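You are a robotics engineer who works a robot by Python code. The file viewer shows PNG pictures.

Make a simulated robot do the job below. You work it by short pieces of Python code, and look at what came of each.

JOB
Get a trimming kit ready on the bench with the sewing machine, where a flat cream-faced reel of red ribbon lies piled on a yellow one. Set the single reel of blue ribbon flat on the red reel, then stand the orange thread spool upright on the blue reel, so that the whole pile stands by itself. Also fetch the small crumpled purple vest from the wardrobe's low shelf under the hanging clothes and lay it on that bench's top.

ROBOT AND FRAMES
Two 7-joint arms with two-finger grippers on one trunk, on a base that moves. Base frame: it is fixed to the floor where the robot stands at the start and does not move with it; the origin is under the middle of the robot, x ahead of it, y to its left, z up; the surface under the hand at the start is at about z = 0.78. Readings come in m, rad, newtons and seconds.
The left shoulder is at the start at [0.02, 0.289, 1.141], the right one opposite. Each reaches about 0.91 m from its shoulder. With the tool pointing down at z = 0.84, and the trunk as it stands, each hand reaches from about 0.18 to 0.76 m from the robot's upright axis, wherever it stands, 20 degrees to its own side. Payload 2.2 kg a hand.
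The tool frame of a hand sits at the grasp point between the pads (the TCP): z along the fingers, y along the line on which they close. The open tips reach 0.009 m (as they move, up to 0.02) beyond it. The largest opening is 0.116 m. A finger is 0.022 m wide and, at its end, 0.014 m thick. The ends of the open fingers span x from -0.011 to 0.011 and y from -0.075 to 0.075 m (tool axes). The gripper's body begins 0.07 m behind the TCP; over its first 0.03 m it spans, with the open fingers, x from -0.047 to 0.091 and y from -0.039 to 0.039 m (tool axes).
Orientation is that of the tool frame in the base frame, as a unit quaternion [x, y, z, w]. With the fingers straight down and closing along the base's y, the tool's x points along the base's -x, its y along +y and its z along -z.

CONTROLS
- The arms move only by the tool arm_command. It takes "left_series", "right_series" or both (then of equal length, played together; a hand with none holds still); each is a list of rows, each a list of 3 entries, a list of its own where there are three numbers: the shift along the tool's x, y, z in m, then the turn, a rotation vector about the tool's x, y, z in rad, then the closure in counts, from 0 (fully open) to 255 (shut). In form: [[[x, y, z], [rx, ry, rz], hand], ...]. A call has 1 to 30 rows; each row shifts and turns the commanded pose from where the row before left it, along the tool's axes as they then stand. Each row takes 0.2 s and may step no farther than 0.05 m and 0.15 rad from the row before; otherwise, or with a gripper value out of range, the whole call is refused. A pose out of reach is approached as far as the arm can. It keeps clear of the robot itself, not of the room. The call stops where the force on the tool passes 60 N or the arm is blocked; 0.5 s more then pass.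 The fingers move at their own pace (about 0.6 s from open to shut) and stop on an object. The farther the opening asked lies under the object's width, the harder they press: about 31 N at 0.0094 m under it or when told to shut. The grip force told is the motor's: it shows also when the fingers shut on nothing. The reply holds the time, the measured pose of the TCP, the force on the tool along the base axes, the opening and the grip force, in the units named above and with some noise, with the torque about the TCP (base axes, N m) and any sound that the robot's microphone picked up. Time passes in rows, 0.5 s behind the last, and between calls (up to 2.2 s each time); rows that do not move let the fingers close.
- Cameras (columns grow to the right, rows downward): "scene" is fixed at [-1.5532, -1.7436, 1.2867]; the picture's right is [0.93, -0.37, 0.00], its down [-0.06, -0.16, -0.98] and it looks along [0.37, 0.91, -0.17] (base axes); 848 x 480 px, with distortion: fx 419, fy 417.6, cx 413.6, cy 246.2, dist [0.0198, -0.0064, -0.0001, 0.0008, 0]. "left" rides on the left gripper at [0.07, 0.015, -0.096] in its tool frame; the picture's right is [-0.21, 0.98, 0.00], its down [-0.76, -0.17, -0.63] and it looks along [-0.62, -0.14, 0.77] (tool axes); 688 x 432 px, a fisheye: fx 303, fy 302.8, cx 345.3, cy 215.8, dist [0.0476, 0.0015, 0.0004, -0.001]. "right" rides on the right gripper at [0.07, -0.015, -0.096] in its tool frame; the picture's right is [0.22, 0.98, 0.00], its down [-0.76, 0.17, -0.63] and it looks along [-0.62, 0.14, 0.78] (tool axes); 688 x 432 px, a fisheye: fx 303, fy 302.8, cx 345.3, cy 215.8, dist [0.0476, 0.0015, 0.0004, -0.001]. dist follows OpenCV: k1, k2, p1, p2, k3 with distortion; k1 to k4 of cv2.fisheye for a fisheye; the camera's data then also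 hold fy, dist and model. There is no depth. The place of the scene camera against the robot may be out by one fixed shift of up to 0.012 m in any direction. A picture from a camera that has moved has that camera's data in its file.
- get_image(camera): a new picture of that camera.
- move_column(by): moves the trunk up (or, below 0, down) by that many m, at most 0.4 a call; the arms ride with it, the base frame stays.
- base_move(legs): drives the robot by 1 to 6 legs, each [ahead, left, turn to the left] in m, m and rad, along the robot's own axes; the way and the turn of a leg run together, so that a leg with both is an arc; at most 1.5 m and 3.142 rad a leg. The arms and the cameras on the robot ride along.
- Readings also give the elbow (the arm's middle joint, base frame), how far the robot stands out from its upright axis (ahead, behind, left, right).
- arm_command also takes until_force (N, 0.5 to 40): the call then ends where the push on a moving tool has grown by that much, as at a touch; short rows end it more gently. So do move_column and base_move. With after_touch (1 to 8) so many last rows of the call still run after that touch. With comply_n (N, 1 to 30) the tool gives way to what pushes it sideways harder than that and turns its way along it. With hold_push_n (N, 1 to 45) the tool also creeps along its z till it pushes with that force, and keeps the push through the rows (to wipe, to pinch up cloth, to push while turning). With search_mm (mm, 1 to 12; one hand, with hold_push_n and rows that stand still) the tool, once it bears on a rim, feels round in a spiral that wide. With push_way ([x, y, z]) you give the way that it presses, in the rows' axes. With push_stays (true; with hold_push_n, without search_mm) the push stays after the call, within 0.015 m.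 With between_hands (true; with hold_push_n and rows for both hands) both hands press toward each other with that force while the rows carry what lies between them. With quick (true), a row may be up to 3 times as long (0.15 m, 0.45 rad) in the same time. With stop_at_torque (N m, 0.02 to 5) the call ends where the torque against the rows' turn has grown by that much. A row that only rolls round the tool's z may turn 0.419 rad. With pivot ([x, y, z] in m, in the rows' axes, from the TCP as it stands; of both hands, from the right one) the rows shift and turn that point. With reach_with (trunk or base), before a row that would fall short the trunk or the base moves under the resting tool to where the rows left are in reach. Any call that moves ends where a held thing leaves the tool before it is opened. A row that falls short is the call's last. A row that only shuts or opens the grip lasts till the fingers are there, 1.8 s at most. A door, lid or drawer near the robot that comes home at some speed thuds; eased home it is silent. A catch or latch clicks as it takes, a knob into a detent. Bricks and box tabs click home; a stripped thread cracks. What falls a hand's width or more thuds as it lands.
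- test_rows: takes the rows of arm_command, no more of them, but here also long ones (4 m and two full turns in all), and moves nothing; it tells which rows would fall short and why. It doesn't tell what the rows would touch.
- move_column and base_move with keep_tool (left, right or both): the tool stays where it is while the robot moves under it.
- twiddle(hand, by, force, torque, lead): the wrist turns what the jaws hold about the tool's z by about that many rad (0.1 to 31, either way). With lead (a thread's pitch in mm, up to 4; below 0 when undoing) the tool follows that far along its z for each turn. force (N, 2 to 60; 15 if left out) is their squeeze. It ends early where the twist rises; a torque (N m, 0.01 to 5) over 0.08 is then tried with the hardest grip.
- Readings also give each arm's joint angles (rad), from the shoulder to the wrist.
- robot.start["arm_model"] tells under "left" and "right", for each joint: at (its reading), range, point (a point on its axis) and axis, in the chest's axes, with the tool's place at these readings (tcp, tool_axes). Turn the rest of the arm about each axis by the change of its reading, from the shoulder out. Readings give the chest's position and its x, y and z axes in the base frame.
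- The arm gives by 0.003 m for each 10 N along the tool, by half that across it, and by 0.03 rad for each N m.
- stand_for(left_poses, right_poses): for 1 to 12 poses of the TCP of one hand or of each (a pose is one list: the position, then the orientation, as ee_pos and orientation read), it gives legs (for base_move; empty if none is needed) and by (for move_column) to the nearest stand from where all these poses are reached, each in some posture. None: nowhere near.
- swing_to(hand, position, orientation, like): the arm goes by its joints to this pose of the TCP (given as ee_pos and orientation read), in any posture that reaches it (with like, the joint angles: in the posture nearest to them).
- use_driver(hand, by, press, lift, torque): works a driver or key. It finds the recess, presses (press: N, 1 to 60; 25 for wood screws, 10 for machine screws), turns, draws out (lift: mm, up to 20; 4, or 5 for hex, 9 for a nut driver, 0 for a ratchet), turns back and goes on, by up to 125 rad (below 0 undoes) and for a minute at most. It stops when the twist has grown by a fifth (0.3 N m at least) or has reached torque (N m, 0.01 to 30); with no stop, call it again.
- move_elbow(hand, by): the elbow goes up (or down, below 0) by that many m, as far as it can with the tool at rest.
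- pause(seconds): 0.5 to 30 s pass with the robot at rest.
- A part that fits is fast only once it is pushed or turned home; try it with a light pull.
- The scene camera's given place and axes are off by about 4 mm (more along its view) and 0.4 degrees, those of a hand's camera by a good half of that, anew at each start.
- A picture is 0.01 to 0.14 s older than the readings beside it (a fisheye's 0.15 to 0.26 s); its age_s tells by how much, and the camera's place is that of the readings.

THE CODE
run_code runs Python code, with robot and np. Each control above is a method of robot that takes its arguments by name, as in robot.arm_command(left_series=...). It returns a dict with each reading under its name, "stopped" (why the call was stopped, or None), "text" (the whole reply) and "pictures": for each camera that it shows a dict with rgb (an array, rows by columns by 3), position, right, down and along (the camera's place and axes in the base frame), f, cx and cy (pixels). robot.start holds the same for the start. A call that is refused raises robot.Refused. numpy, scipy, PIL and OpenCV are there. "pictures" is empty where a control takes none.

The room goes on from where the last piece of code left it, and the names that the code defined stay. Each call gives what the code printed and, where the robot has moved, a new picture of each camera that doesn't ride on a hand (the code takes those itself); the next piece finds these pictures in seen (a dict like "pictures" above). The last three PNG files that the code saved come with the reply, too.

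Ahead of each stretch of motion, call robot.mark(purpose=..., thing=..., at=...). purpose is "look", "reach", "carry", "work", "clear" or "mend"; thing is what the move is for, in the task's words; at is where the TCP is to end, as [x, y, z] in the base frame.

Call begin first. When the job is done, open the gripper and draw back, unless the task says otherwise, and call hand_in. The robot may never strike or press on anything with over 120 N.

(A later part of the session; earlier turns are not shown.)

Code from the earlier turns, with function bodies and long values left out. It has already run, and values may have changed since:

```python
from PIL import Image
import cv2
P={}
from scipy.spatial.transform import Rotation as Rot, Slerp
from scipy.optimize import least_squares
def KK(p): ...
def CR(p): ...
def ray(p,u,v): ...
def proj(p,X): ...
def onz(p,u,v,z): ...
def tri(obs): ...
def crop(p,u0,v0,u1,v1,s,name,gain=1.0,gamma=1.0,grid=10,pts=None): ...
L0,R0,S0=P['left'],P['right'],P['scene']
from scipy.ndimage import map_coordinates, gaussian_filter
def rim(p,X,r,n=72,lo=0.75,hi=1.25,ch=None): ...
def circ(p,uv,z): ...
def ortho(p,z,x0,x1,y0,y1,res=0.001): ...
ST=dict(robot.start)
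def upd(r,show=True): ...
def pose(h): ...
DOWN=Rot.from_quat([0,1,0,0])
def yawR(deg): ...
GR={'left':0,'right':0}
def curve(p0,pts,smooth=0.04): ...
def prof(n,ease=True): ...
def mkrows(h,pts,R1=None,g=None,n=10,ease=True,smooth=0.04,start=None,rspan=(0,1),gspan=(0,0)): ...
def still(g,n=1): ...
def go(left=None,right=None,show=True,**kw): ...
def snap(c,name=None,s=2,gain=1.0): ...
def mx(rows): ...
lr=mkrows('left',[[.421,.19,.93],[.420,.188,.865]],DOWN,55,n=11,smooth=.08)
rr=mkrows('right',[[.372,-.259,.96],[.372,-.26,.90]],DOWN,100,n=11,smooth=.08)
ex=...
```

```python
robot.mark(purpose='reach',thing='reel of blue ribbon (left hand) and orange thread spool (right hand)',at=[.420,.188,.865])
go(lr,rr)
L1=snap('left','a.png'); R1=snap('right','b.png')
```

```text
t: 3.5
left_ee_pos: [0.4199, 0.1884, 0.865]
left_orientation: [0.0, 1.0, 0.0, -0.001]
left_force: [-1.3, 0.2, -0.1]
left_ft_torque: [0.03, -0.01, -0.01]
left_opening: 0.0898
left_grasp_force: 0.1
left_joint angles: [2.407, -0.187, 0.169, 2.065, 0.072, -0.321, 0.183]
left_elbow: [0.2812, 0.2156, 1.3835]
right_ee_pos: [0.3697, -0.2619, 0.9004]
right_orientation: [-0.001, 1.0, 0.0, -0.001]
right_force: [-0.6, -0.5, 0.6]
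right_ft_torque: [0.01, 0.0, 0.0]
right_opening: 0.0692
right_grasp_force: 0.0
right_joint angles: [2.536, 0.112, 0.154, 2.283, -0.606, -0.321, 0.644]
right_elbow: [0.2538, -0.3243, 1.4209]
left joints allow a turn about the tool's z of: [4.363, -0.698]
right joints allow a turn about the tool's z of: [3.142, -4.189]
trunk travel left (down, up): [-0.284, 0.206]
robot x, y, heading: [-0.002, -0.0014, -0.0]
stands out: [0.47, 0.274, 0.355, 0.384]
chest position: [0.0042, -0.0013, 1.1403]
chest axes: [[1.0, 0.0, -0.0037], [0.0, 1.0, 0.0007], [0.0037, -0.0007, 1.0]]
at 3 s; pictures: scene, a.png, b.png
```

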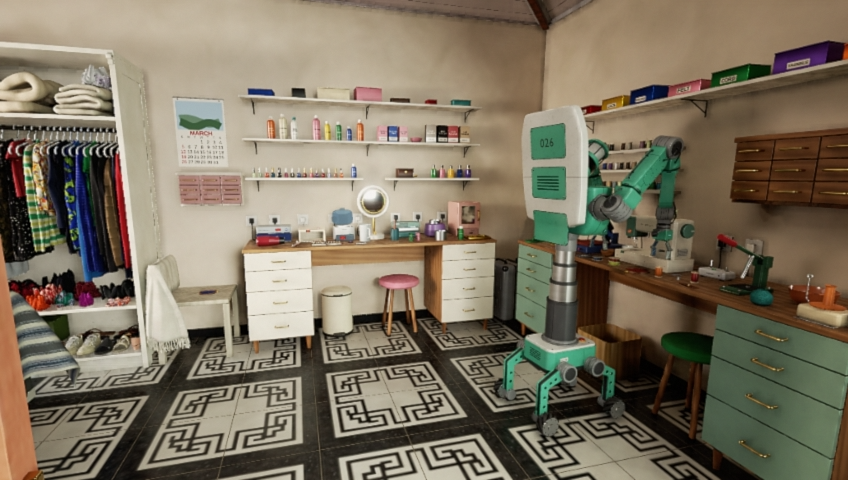

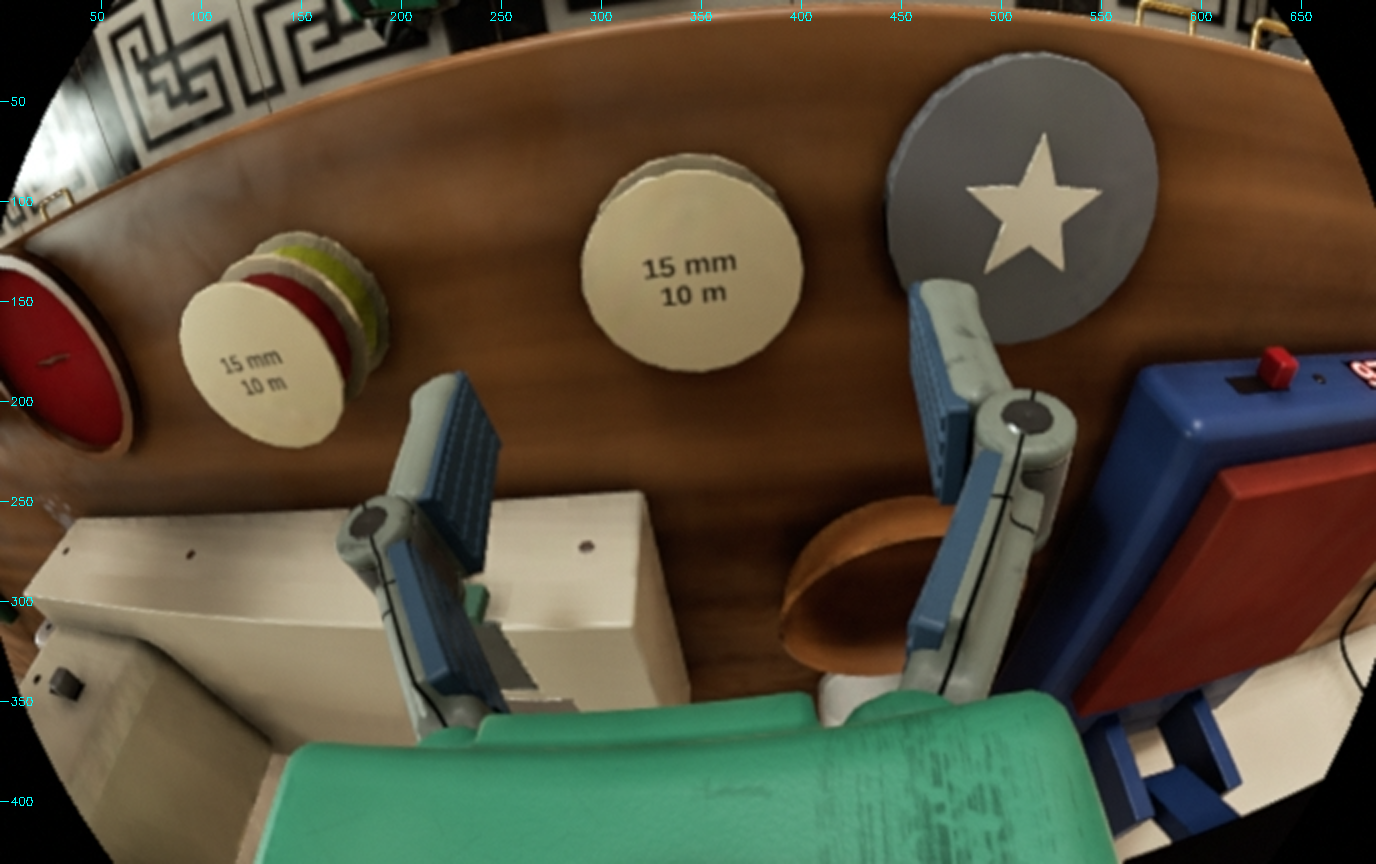

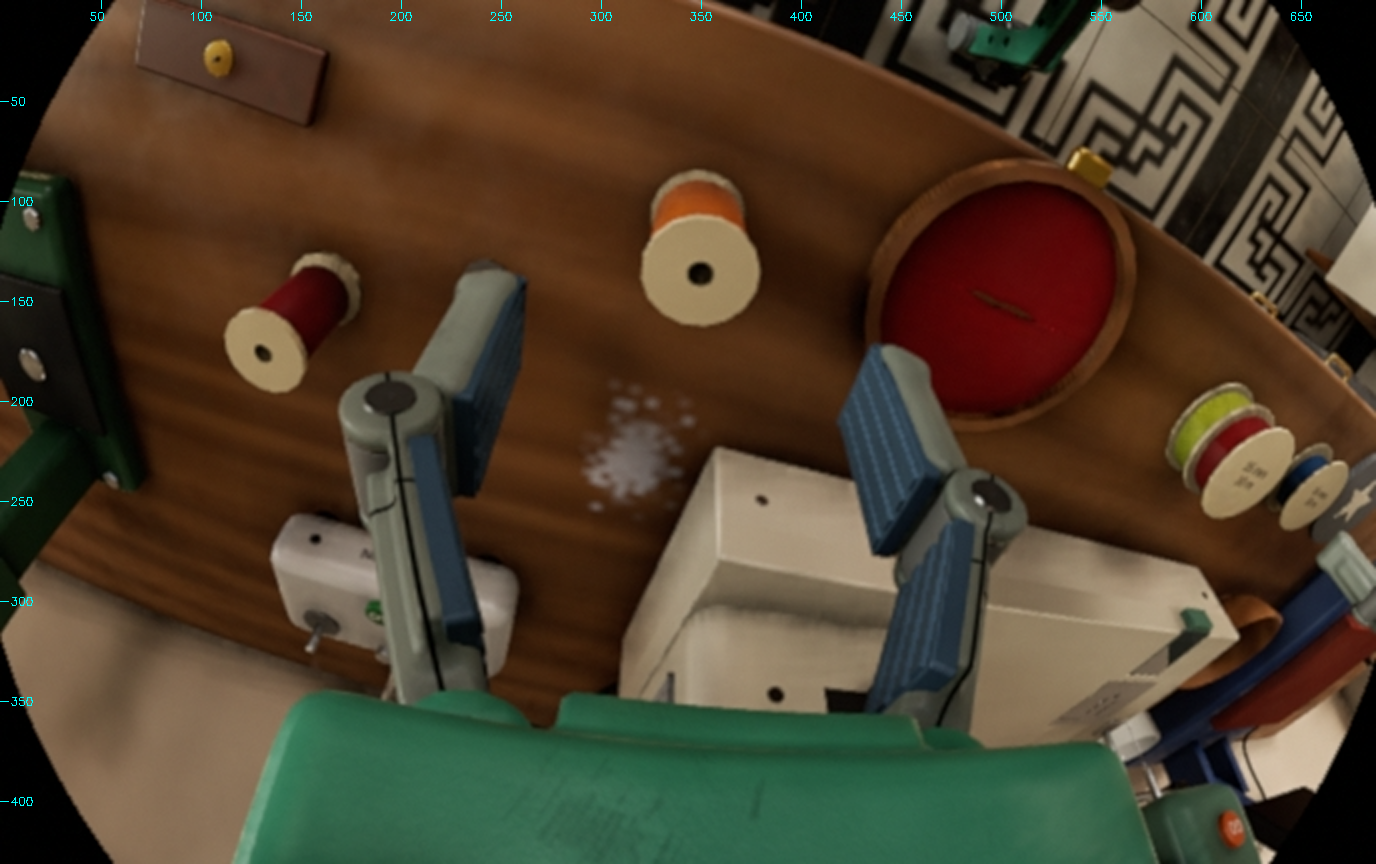

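```python
L1=snap('left'); R1=snap('right')
def fitdisc(views,X,r,it=2):
    q=np.r_[X,r]
    for _ in range(it):
        U=[rim(p,q[:3],q[3],lo=.8,hi=1.2) for p in views]
        def res(q):
            o=[]
            for p,uv in zip(views,U):
                D=np.array([ray(p,u,v) for u,v in uv]); W=p['position']+D*((q[2]-p['position'][2])/D[:,2])[:,None]
                o+=list((np.linalg.norm(W[:,:2]-q[:2],axis=1)-q[3])/np.linalg.norm(q[:3]-p['position'])*303)
            return np.array(o)
        f=least_squares(res,q,loss='cauchy',f_scale=0.7,x_scale=0.001); q=f.x
    return q,round(float(np.median(abs(f.fun))),2)
for nm,X,r in [('red',[.4042,.0482,.8193],.032),('blue',[.4195,.1866,.8004],.032)]:
    print(nm,'L',fitdisc([L0,L1],X,r),'R',fitdisc([R0,R1],X,r),'LR',fitdisc([L1,R1],X,r))
print('or',fitdisc([R0,R1],[.372,-.260,.8316],.0175))
print('sew bottom corner L',tri([(L0,242,87),(L1,320.5,245.5)]))
print('sew bottom corner R',tri([(R0,236,109.5),(R1,358,223)]))
print('or hole',tri([(R0,200.3,35.5),(R1,349.8,136.3)]))
for z in [.797,.799,.801,.803]: print(z,circ(L1,rim(L1,[.42,.187,.8],.0323,lo=.88,hi=1.12),z))
# fingertips
def tips(p,op,ext):
    t,R=p['tcp']; return proj(p,[t+R.apply([x,s*op/2,ext]) for s in(-1,1) for x in(-.011,0,.011)])
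crop(L1,180,70,520,300,4,'a.png',pts=np.vstack([tips(L1,.0898,e) for e in (.009,.015,.02)]))
crop(R1,200,70,500,300,4,'b.png',pts=np.vstack([tips(R1,.0692,e) for e in (.009,.015,.02)]))
t,R=pose('left')
crop(R1,570,180,688,320,7,'c.png',pts=proj(R1,[t+R.apply([x,s*.0898/2,e]) for s in(-1,1) for x in(-.011,0,.011) for e in (.015,)]))
```

```text
red L (array([0.4061, 0.0459, 0.8204, 0.0325]), 0.36) R (array([0.4018, 0.049 , 0.8228, 0.0326]), 0.49) LR (array([0.4047, 0.0488, 0.8232, 0.0319]), 0.82)
blue L (array([0.4211, 0.1868, 0.8005, 0.0323]), 0.27) R (array([0.4165, 0.1879, 0.8027, 0.0327]), 0.42) LR (array([0.4198, 0.1871, 0.8031, 0.0319]), 0.9)
or (array([ 0.3691, -0.2581,  0.8343,  0.0173]), 0.59)
sew bottom corner L (array([0.5131, 0.1455, 0.7882]), [0.2, 0.36])
sew bottom corner R (array([ 0.4708, -0.2266,  0.7868]), [0.35, 0.5])
or hole (array([ 0.3699, -0.2583,  0.835 ]), [0.95, 1.76])
0.797 (array([0.4226, 0.1865, 0.0331]), np.float64(0.00014853005064606462))
0.799 (array([0.4217, 0.1867, 0.0327]), np.float64(0.00014668132439746642))
0.801 (array([0.4208, 0.1869, 0.0323]), np.float64(0.00014482809539009475))
0.803 (array([0.4199, 0.1871, 0.0319]), np.float64(0.0001429699698391046))
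at 3 s; pictures: a.png, b.png, c.png
```

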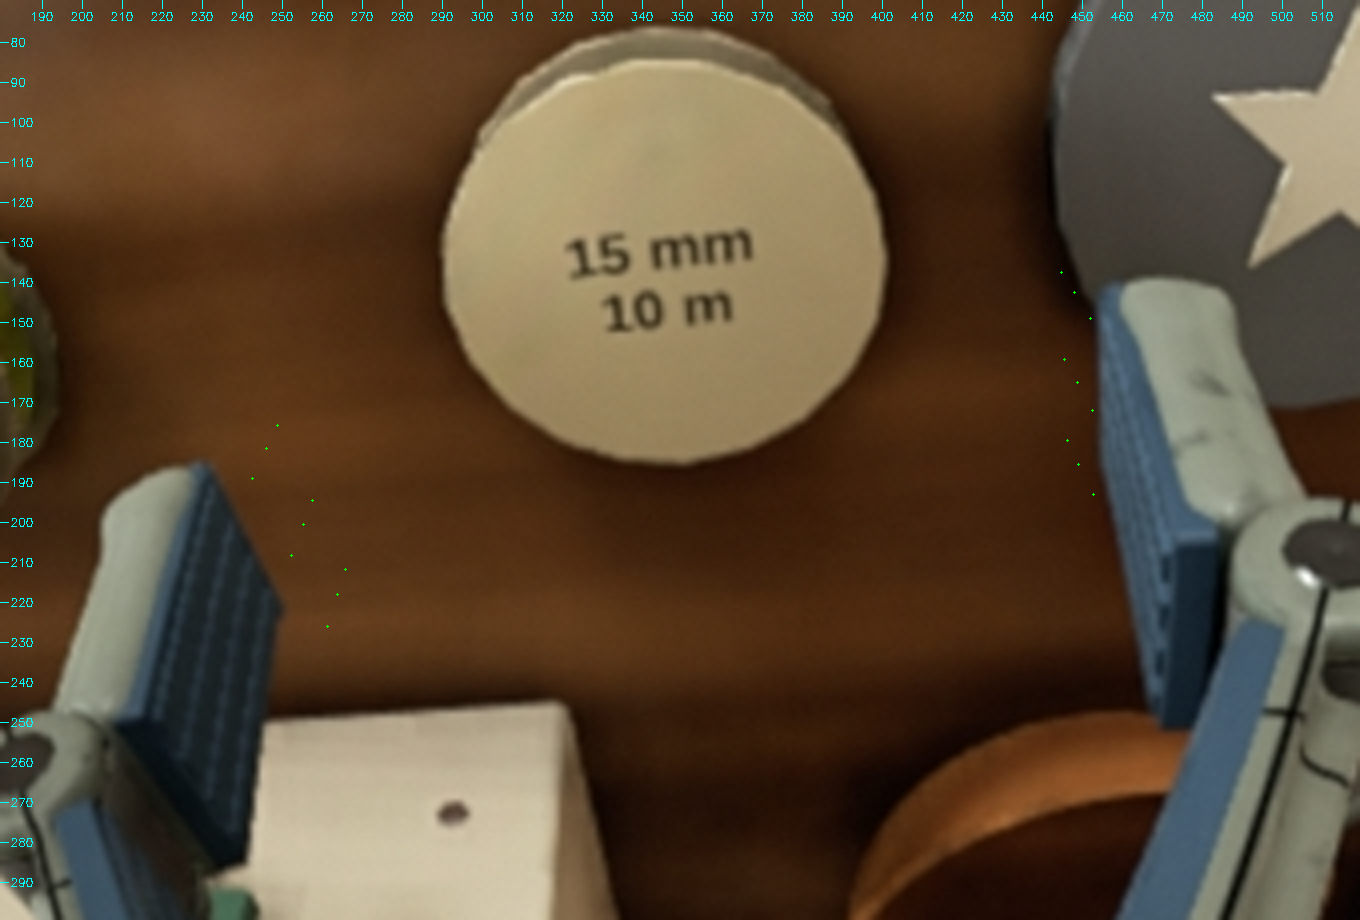

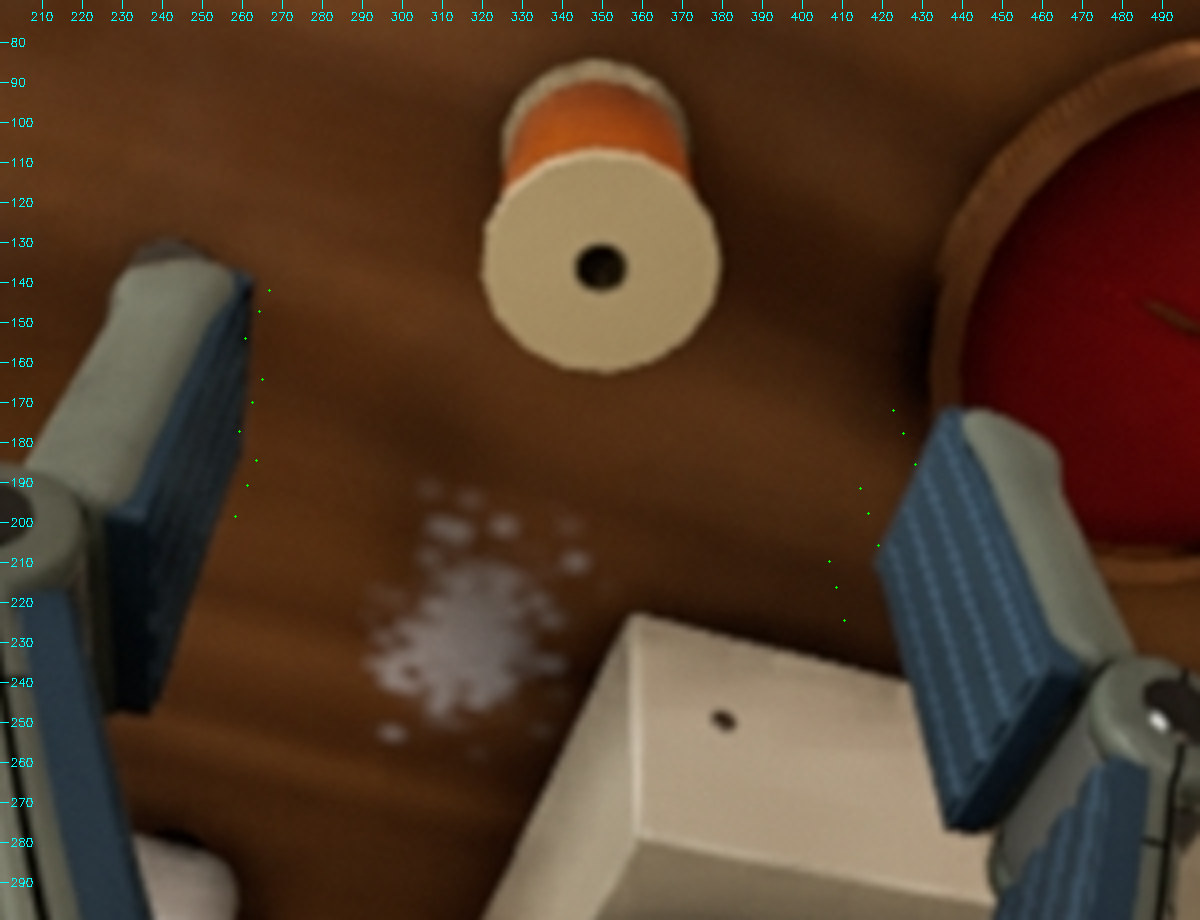

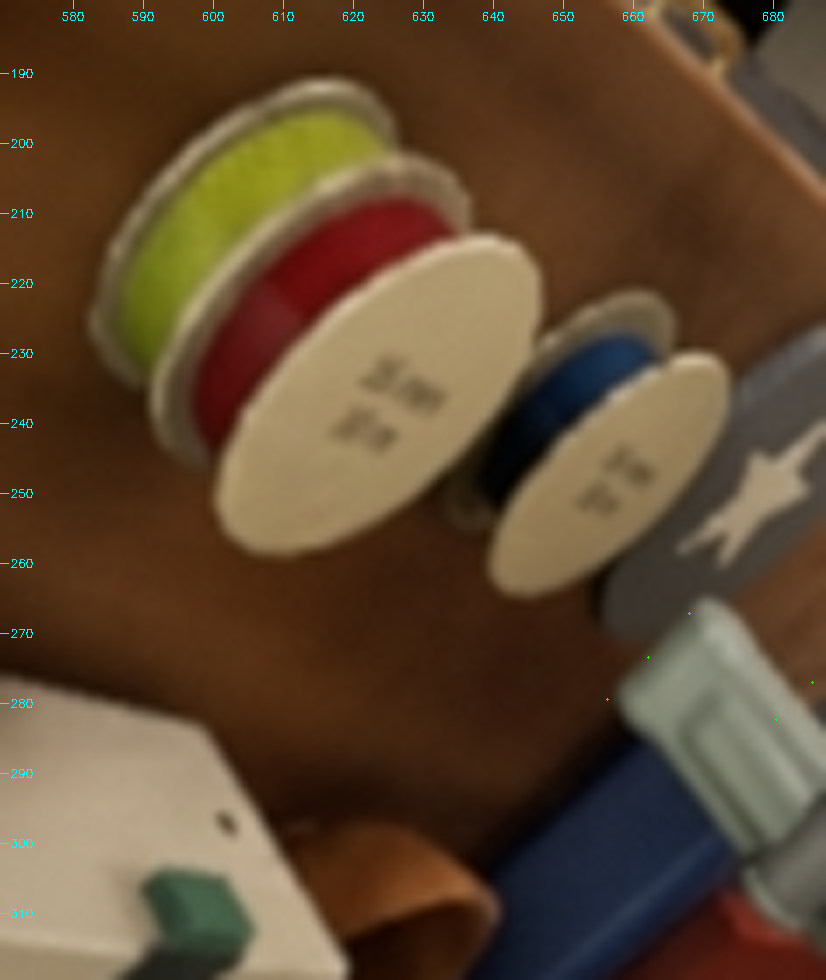

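```python
def intool(p,u,v,ext):
    t,R=p['tcp']; c=R.inv().apply(p['position']-t); d=R.inv().apply(ray(p,u,v)); return c+d*(ext-c[2])/d[2]
for e in (.012,.016):
    print('L',np.array([intool(L1,u,v,e) for u,v in [(230.5,184.5),(250.5,221),(454.5,141),(454.5,186)]]))
    print('R',np.array([intool(R1,u,v,e) for u,v in [(262.5,138.5),(260,183),(435.5,171.5),(418.5,210)]]))
print(tri([(L1,230.5,184.5),(R1,671,264.7)]),tri([(L1,250.5,221),(R1,658,278)]),pose('left')[0])
# heights: bottom flange of the blue reel and spool
def ring(X,r,n=60): a=np.linspace(0,2*np.pi,n); return np.array(X)+r*np.stack([np.cos(a),np.sin(a),0*a],1)
for z in (.779,.781,.783,.785): print(z,proj(L1,ring([.4208,.1869,z],.0323))[:,1].min(), proj(R1,ring([.3695,-.2583,z],.0173))[:,1].min())
for z in [.830,.832,.834]: print(z,circ(R1,rim(R1,[.3695,-.2583,.834],.0173,lo=.85,hi=1.15),z))
print('star',[tri([(L1,*a),(R0,*b)]) for a,b in [((521.5,65),(586.5,147.5)),((551,95),(588.5,161.5)),((531.5,135),(576,174)),((492,137),(565,167.5)),((482,93),(571,151))]])
```

```text
L [[ 0.013  -0.0512  0.012 ]
 [-0.009  -0.0506  0.012 ]
 [ 0.0129  0.0469  0.012 ]
 [-0.0096  0.0465  0.012 ]]
R [[ 0.0163 -0.035   0.012 ]
 [-0.0048 -0.0348  0.012 ]
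 [ 0.0167  0.0364  0.012 ]
 [-0.0043  0.0365  0.012 ]]
L [[ 0.0108 -0.0536  0.016 ]
 [-0.012  -0.053   0.016 ]
 [ 0.0108  0.0481  0.016 ]
 [-0.0125  0.0477  0.016 ]]
R [[ 0.0143 -0.0358  0.016 ]
 [-0.0076 -0.0356  0.016 ]
 [ 0.0147  0.0383  0.016 ]
 [-0.0071  0.0384  0.016 ]]
(array([0.4044, 0.1382, 0.8536]), [4.51, 1.69]) (array([0.4273, 0.1383, 0.8529]), [2.75, 1.1]) [0.4199 0.1884 0.865 ]
0.779 75.05943538044858 83.43579409697713
0.781 75.79808083785187 84.12294699099888
0.783 76.55212796039856 84.82205587485694
0.785 77.32205565598895 85.533429249887
0.83 (array([ 0.3707, -0.2575,  0.0178]), np.float64(0.00018340603371881474))
0.832 (array([ 0.3699, -0.2577,  0.0176]), np.float64(0.00018160029294473842))
0.834 (array([ 0.369 , -0.258 ,  0.0174]), np.float64(0.00017978367210897198))
star [(array([0.3927, 0.2972, 0.7936]), [2.85, 1.03]), (array([0.4125, 0.3179, 0.7956]), [2.89, 1.08]), (array([0.4397, 0.3057, 0.7965]), [1.2, 0.47]), (array([0.4377, 0.2775, 0.7939]), [2.68, 1.05]), (array([0.4087, 0.272 , 0.7912]), [2.43, 0.91])]
at 3 s; pictures: none, as the robot has not moved
```

```python
print('coaster edge',onz(L1,443,105,.786),onz(L1,448,130,.786))
robot.mark(purpose='reach',thing='reel of blue ribbon',at=[.4205,.1888,.804])
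r=go(mkrows('left',[[.4205,.1888,.804]],DOWN,80,n=6))
if r['stopped'] is None and abs(r['left_force'][2])<4:
    r=go(still(130,1))
L2=snap('left','a.png'); R2=snap('right'); crop(R2,570,180,688,320,7,'c.png')
```

```text
coaster edge [0.4165 0.2488 0.786 ] [0.4339 0.2511 0.786 ]
t: 5.0
left_ee_pos: [0.4199, 0.1882, 0.8049]
left_orientation: [0.0, 1.0, 0.0, -0.002]
left_force: [0.4, 0.0, 0.0]
left_ft_torque: [-0.01, 0.0, 0.0]
left_opening: 0.0786
left_grasp_force: 0.2
left_joint angles: [2.239, -0.206, 0.141, 2.011, 0.07, -0.213, 0.182]
left_elbow: [0.3193, 0.2126, 1.3367]
right_ee_pos: [0.3713, -0.2623, 0.8993]
right_orientation: [-0.001, 1.0, 0.0, -0.001]
right_force: [0.1, 0.0, 0.7]
right_ft_torque: [-0.01, 0.0, 0.01]
right_opening: 0.0692
right_grasp_force: 0.1
right_joint angles: [2.536, 0.112, 0.155, 2.281, -0.606, -0.323, 0.644]
right_elbow: [0.2538, -0.3243, 1.4209]
left joints allow a turn about the tool's z of: [4.363, -1.222]
trunk travel left (down, up): [-0.284, 0.206]
robot x, y, heading: [-0.002, -0.0014, -0.0]
stands out: [0.47, 0.274, 0.356, 0.384]
chest position: [0.0045, -0.0014, 1.1403]
chest axes: [[1.0, 0.0, -0.004], [0.0, 1.0, 0.0008], [0.004, -0.0008, 1.0]]
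t: 5.8
left_ee_pos: [0.4206, 0.1877, 0.8039]
left_orientation: [0.0, 1.0, -0.002, 0.003]
left_force: [0.0, 0.0, -0.3]
left_mean force: [-0.26, 0.24, -0.2]
left_ft_torque: [0.02, -0.01, 0.01]
left_opening: 0.0601
left_grasp_force: 14.5
left_joint angles: [2.241, -0.204, 0.143, 2.019, 0.07, -0.197, 0.18]
left_elbow: [0.3193, 0.2126, 1.3367]
right_ee_pos: [0.3714, -0.2624, 0.8993]
right_orientation: [-0.001, 1.0, 0.0, -0.001]
right_force: [0.6, 0.5, 0.8]
right_mean force: [-0.16, 0.12, -0.45]
right_ft_torque: [0.03, -0.02, 0.02]
right_opening: 0.0692
right_grasp_force: 0.0
right_joint angles: [2.536, 0.112, 0.155, 2.281, -0.606, -0.323, 0.644]
right_elbow: [0.2538, -0.3243, 1.4209]
left joints allow a turn about the tool's z of: [4.363, -1.222]
trunk travel left (down, up): [-0.284, 0.206]
robot x, y, heading: [-0.002, -0.0014, -0.0]
stands out: [0.467, 0.274, 0.356, 0.384]
chest position: [0.0045, -0.0014, 1.1403]
chest axes: [[1.0, 0.0, -0.0039], [0.0, 1.0, 0.0008], [0.0039, -0.0008, 1.0]]
at 6 s; pictures: scene, a.png, c.png
```

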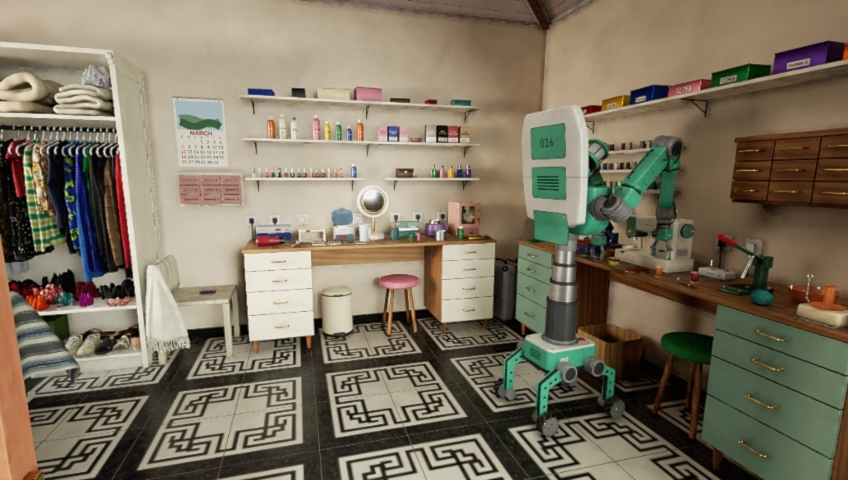

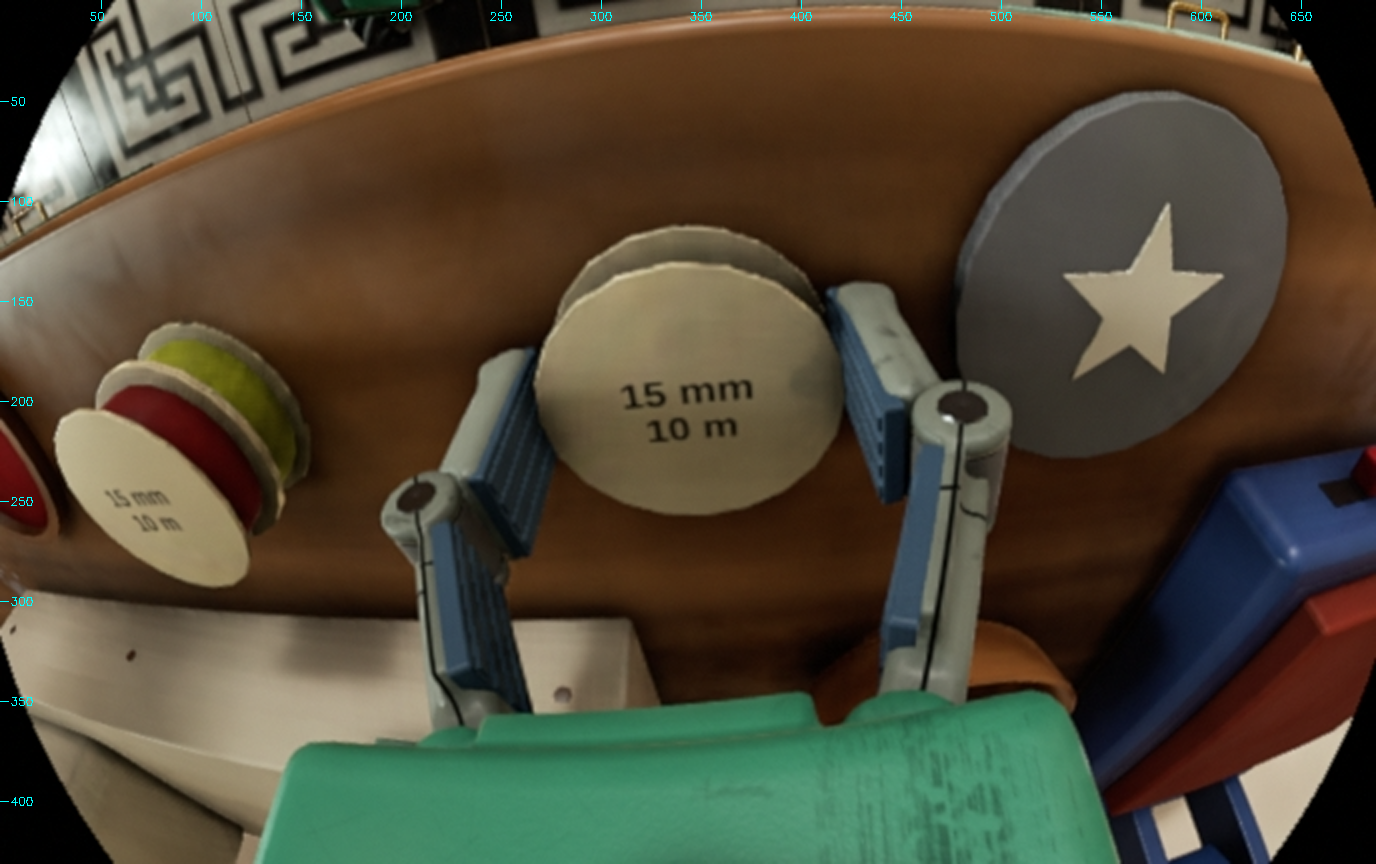

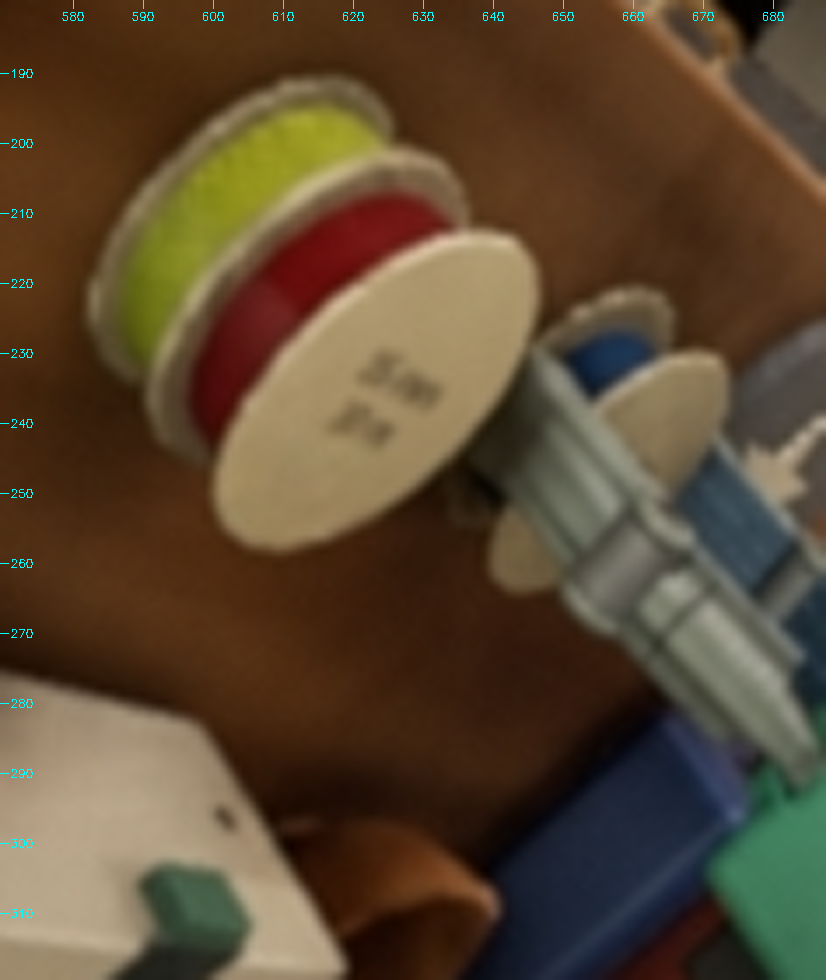

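```python
b=circ(L2,rim(L2,[.4208,.186,.801],.0323,lo=.92,hi=1.08),.801)[0]; print(b,fitdisc([L0,L1,L2],[.4208,.186,.801],.0323))
rd=fitdisc([L0,L1,L2],[.406,.046,.8204],.0324); print(rd)
t,_=pose('left')
tg=t+np.r_[rd[0][:2]-b[:2],0.0385]; print(tg)
assert abs(tg[0]-.405)<.005 and abs(tg[1]-.048)<.005
robot.mark(purpose='carry',thing='reel of blue ribbon',at=tg.tolist())
r=go(mkrows('left',[[t[0],t[1]-.005,.872],[tg[0],tg[1],.872],[tg[0],tg[1],tg[2]+.008]],DOWN,n=12,smooth=.04))
L3=snap('left','a.png'); R3=snap('right'); crop(R3,570,180,688,320,7,'c.png')
```

```text
[0.4213 0.1886 0.0321] (array([0.4211, 0.1869, 0.8006, 0.0323]), 0.54)
(array([0.407 , 0.0456, 0.8196, 0.0328]), 0.54)
[0.4062 0.0447 0.8424]
t: 9.8
left_ee_pos: [0.4064, 0.0453, 0.8499]
left_orientation: [-0.001, 1.0, 0.001, -0.001]
left_force: [1.1, -0.6, 0.8]
left_ft_torque: [-0.01, -0.01, 0.0]
left_opening: 0.0601
left_grasp_force: 14.6
left_joint angles: [2.225, -0.143, 0.602, 1.892, -0.824, -0.541, 1.241]
left_elbow: [0.3192, 0.2208, 1.3355]
right_ee_pos: [0.3714, -0.2626, 0.8993]
right_orientation: [-0.001, 1.0, 0.0, -0.001]
right_force: [0.5, 0.3, -0.4]
right_ft_torque: [0.0, 0.0, 0.0]
right_opening: 0.0692
right_grasp_force: 0.0
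right_joint angles: [2.536, 0.112, 0.155, 2.281, -0.604, -0.325, 0.644]
right_elbow: [0.2509, -0.3225, 1.422]
left joints allow a turn about the tool's z of: [4.538, -1.047]
trunk travel left (down, up): [-0.284, 0.206]
robot x, y, heading: [-0.002, -0.0014, -0.0]
stands out: [0.458, 0.274, 0.352, 0.384]
chest position: [0.0044, -0.0017, 1.1402]
chest axes: [[1.0, 0.0, -0.0039], [0.0, 1.0, 0.0013], [0.0039, -0.0013, 1.0]]
at 10 s; pictures: scene, a.png, c.png
```

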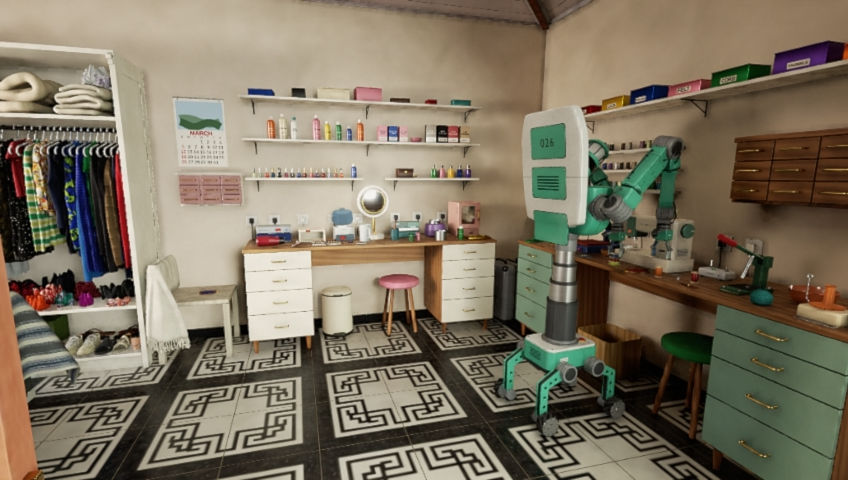

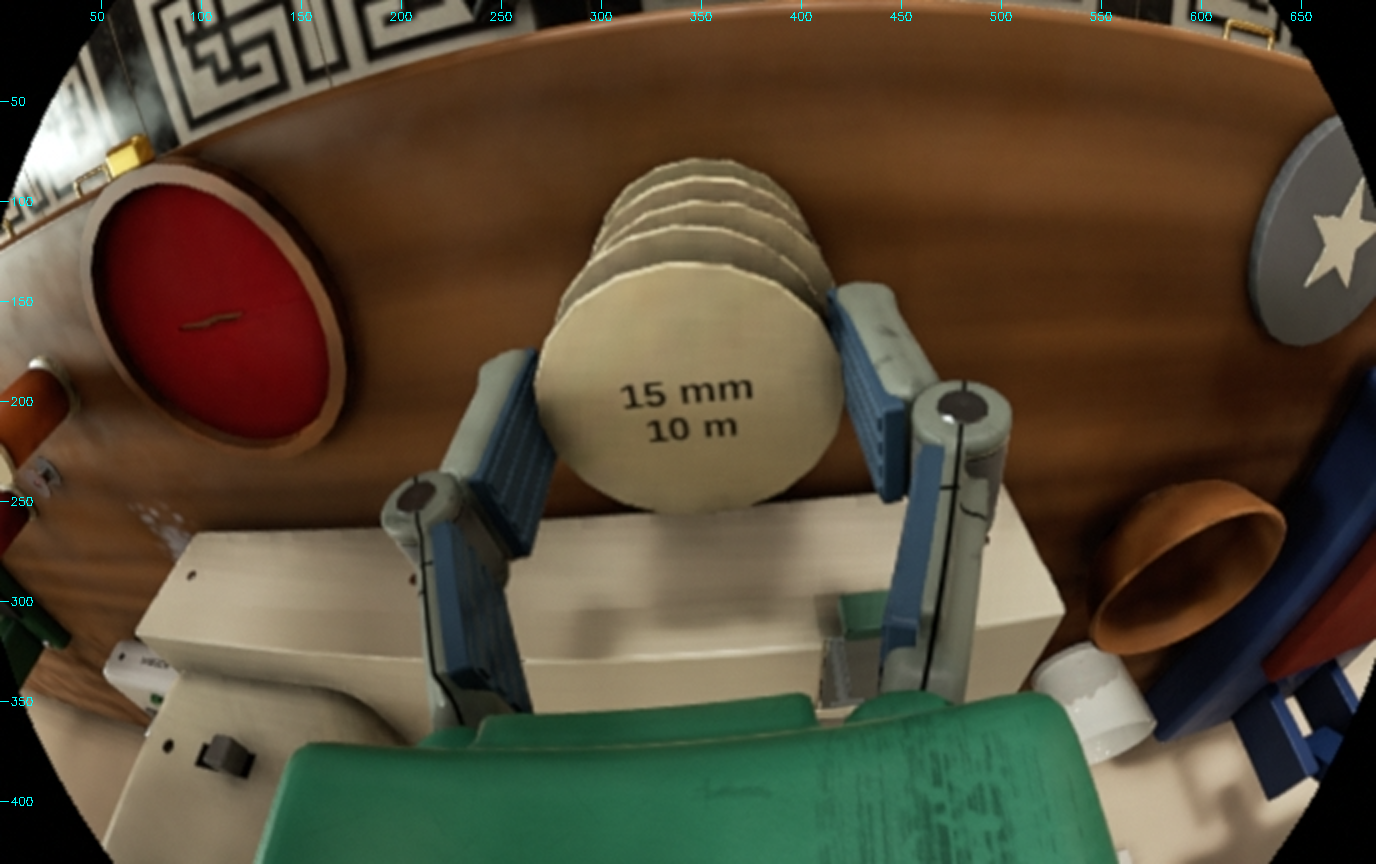

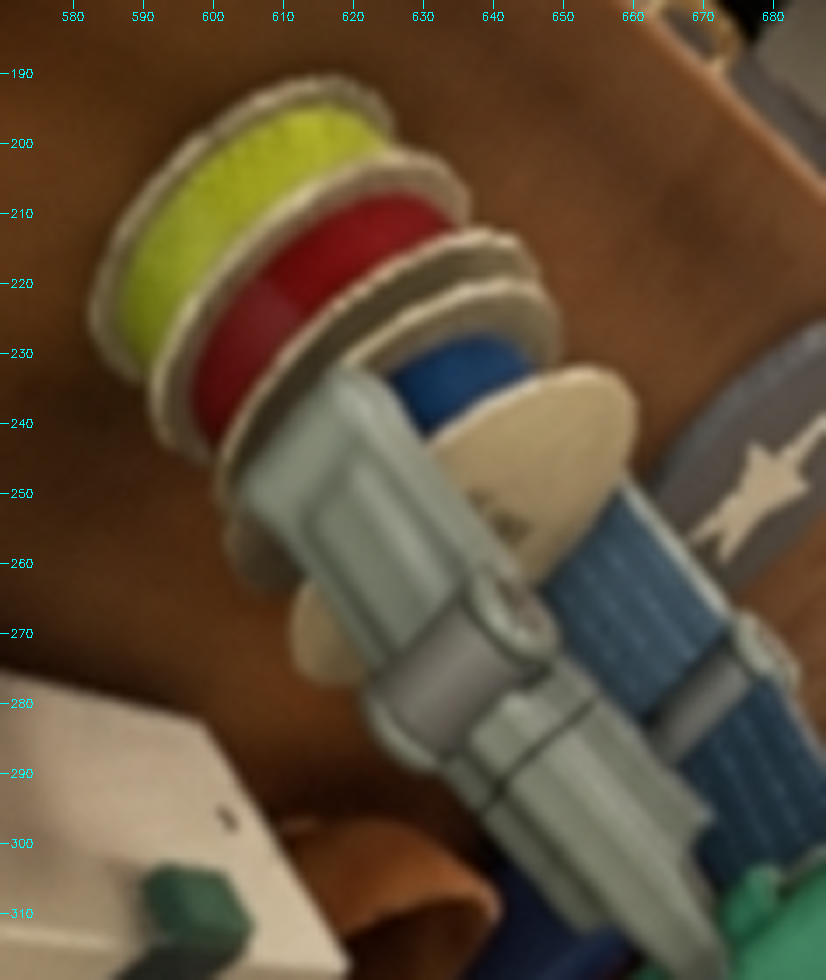

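```python
L3=snap('left'); R3=snap('right')
t,_=pose('left')
b=circ(L3,rim(L3,[.407,.046,.847],.0321,lo=.92,hi=1.08),.847)[0]; print(b)
pts=np.vstack([proj(L3,ring([b[0],b[1],z],.0322,90)) for z in (.847,.8295,.821,.803,.784)])
crop(L3,260,65,440,200,7,'a.png',pts=pts)
b2=circ(R3,[(640,238),(650,233),(657,233),(660.5,238),(659,246),(650,260),(611,270),(614,276.5),(620,277)],.849)[0]; print(b2)
pts=np.vstack([proj(R3,ring([b2[0],b2[1],z],.0324,90)) for z in (.849,.8315,.823)])
crop(R3,570,180,688,320,7,'c.png',pts=pts)
```

```text
[0.409  0.0443 0.032 ]
[0.407  0.0541 0.0328]
at 10 s; pictures: a.png, c.png
```

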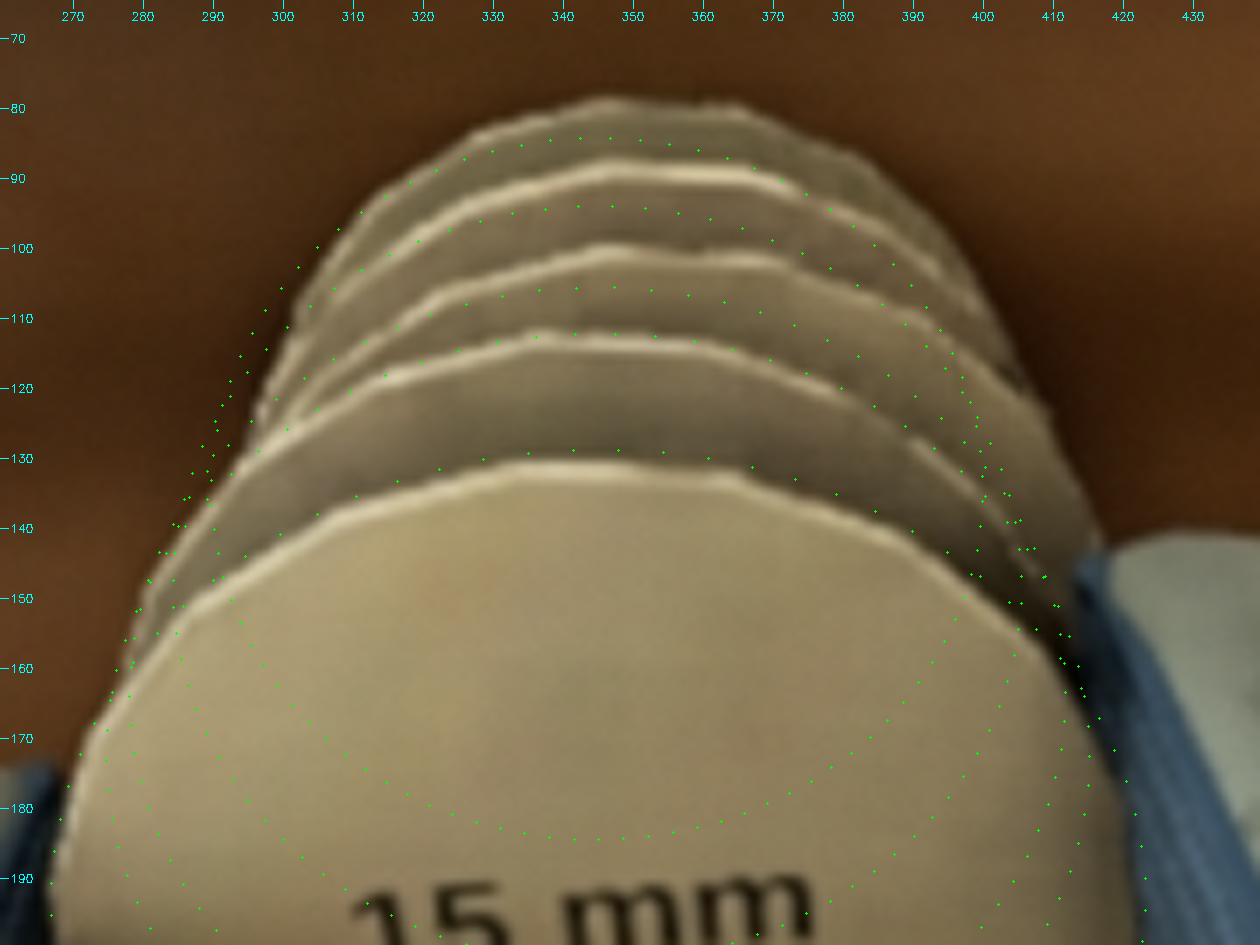

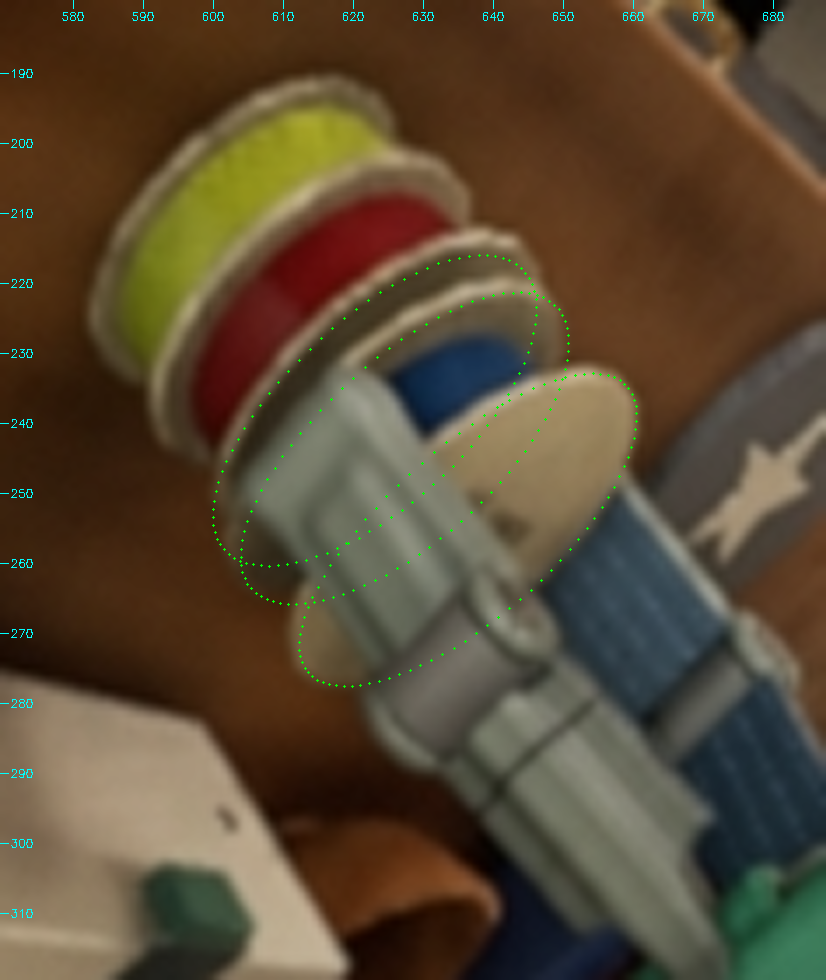

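```python
rc=circ(L3,[(302,124),(322,106.5),(347,99.5),(370,101),(392,109.5),(409.5,124),(417,142)],.821); print(rc)
t,R=pose('left')
d=np.clip(rc[0][:2]-b[:2],-.004,.004); print(d)
tg=np.array([t[0]-.0022,t[1]+.0032,.8405])
robot.mark(purpose='carry',thing='reel of blue ribbon',at=[tg[0],tg[1],.842])
rows=mkrows('left',[[tg[0],tg[1],.846]],R,n=2)+[[[0,0,.001],[0,0,0],130]]*7
r=go(rows,until_force=2.5)
L4=snap('left','a.png'); R4=snap('right'); crop(R4,570,180,688,320,7,'c.png')
```

```text
(array([0.4054, 0.0498, 0.0306]), np.float64(0.0001108761004671617))
[-0.0035  0.004 ]
t: 11.7
left_ee_pos: [0.4043, 0.0476, 0.8444]
left_orientation: [-0.001, 1.0, 0.001, 0.0]
left_force: [1.2, 0.0, 1.2]
left_ft_torque: [-0.02, -0.04, 0.03]
left_opening: 0.0601
left_grasp_force: 15.0
left_joint angles: [2.22, -0.152, 0.586, 1.901, -0.831, -0.517, 1.248]
left_elbow: [0.325, 0.2169, 1.3352]
right_ee_pos: [0.3713, -0.2625, 0.8993]
right_orientation: [-0.001, 1.0, 0.0, -0.001]
right_force: [0.8, -0.1, -0.3]
right_ft_torque: [0.04, -0.02, 0.0]
right_opening: 0.0692
right_grasp_force: 0.2
right_joint angles: [2.536, 0.112, 0.155, 2.279, -0.604, -0.325, 0.644]
right_elbow: [0.253, -0.3231, 1.4234]
left joints allow a turn about the tool's z of: [4.538, -1.047]
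trunk travel left (down, up): [-0.284, 0.206]
robot x, y, heading: [-0.002, -0.0014, -0.0]
stands out: [0.455, 0.274, 0.353, 0.384]
chest position: [0.0041, -0.0015, 1.1402]
chest axes: [[1.0, 0.0, -0.0037], [0.0, 1.0, 0.0012], [0.0037, -0.0012, 1.0]]
stopped in row 7 (left hand): the force on the tool changed by as much as was asked; the commanded pose now lies on the row's line, as far along as the tool got
at 12 s; pictures: scene, a.png, c.png
```

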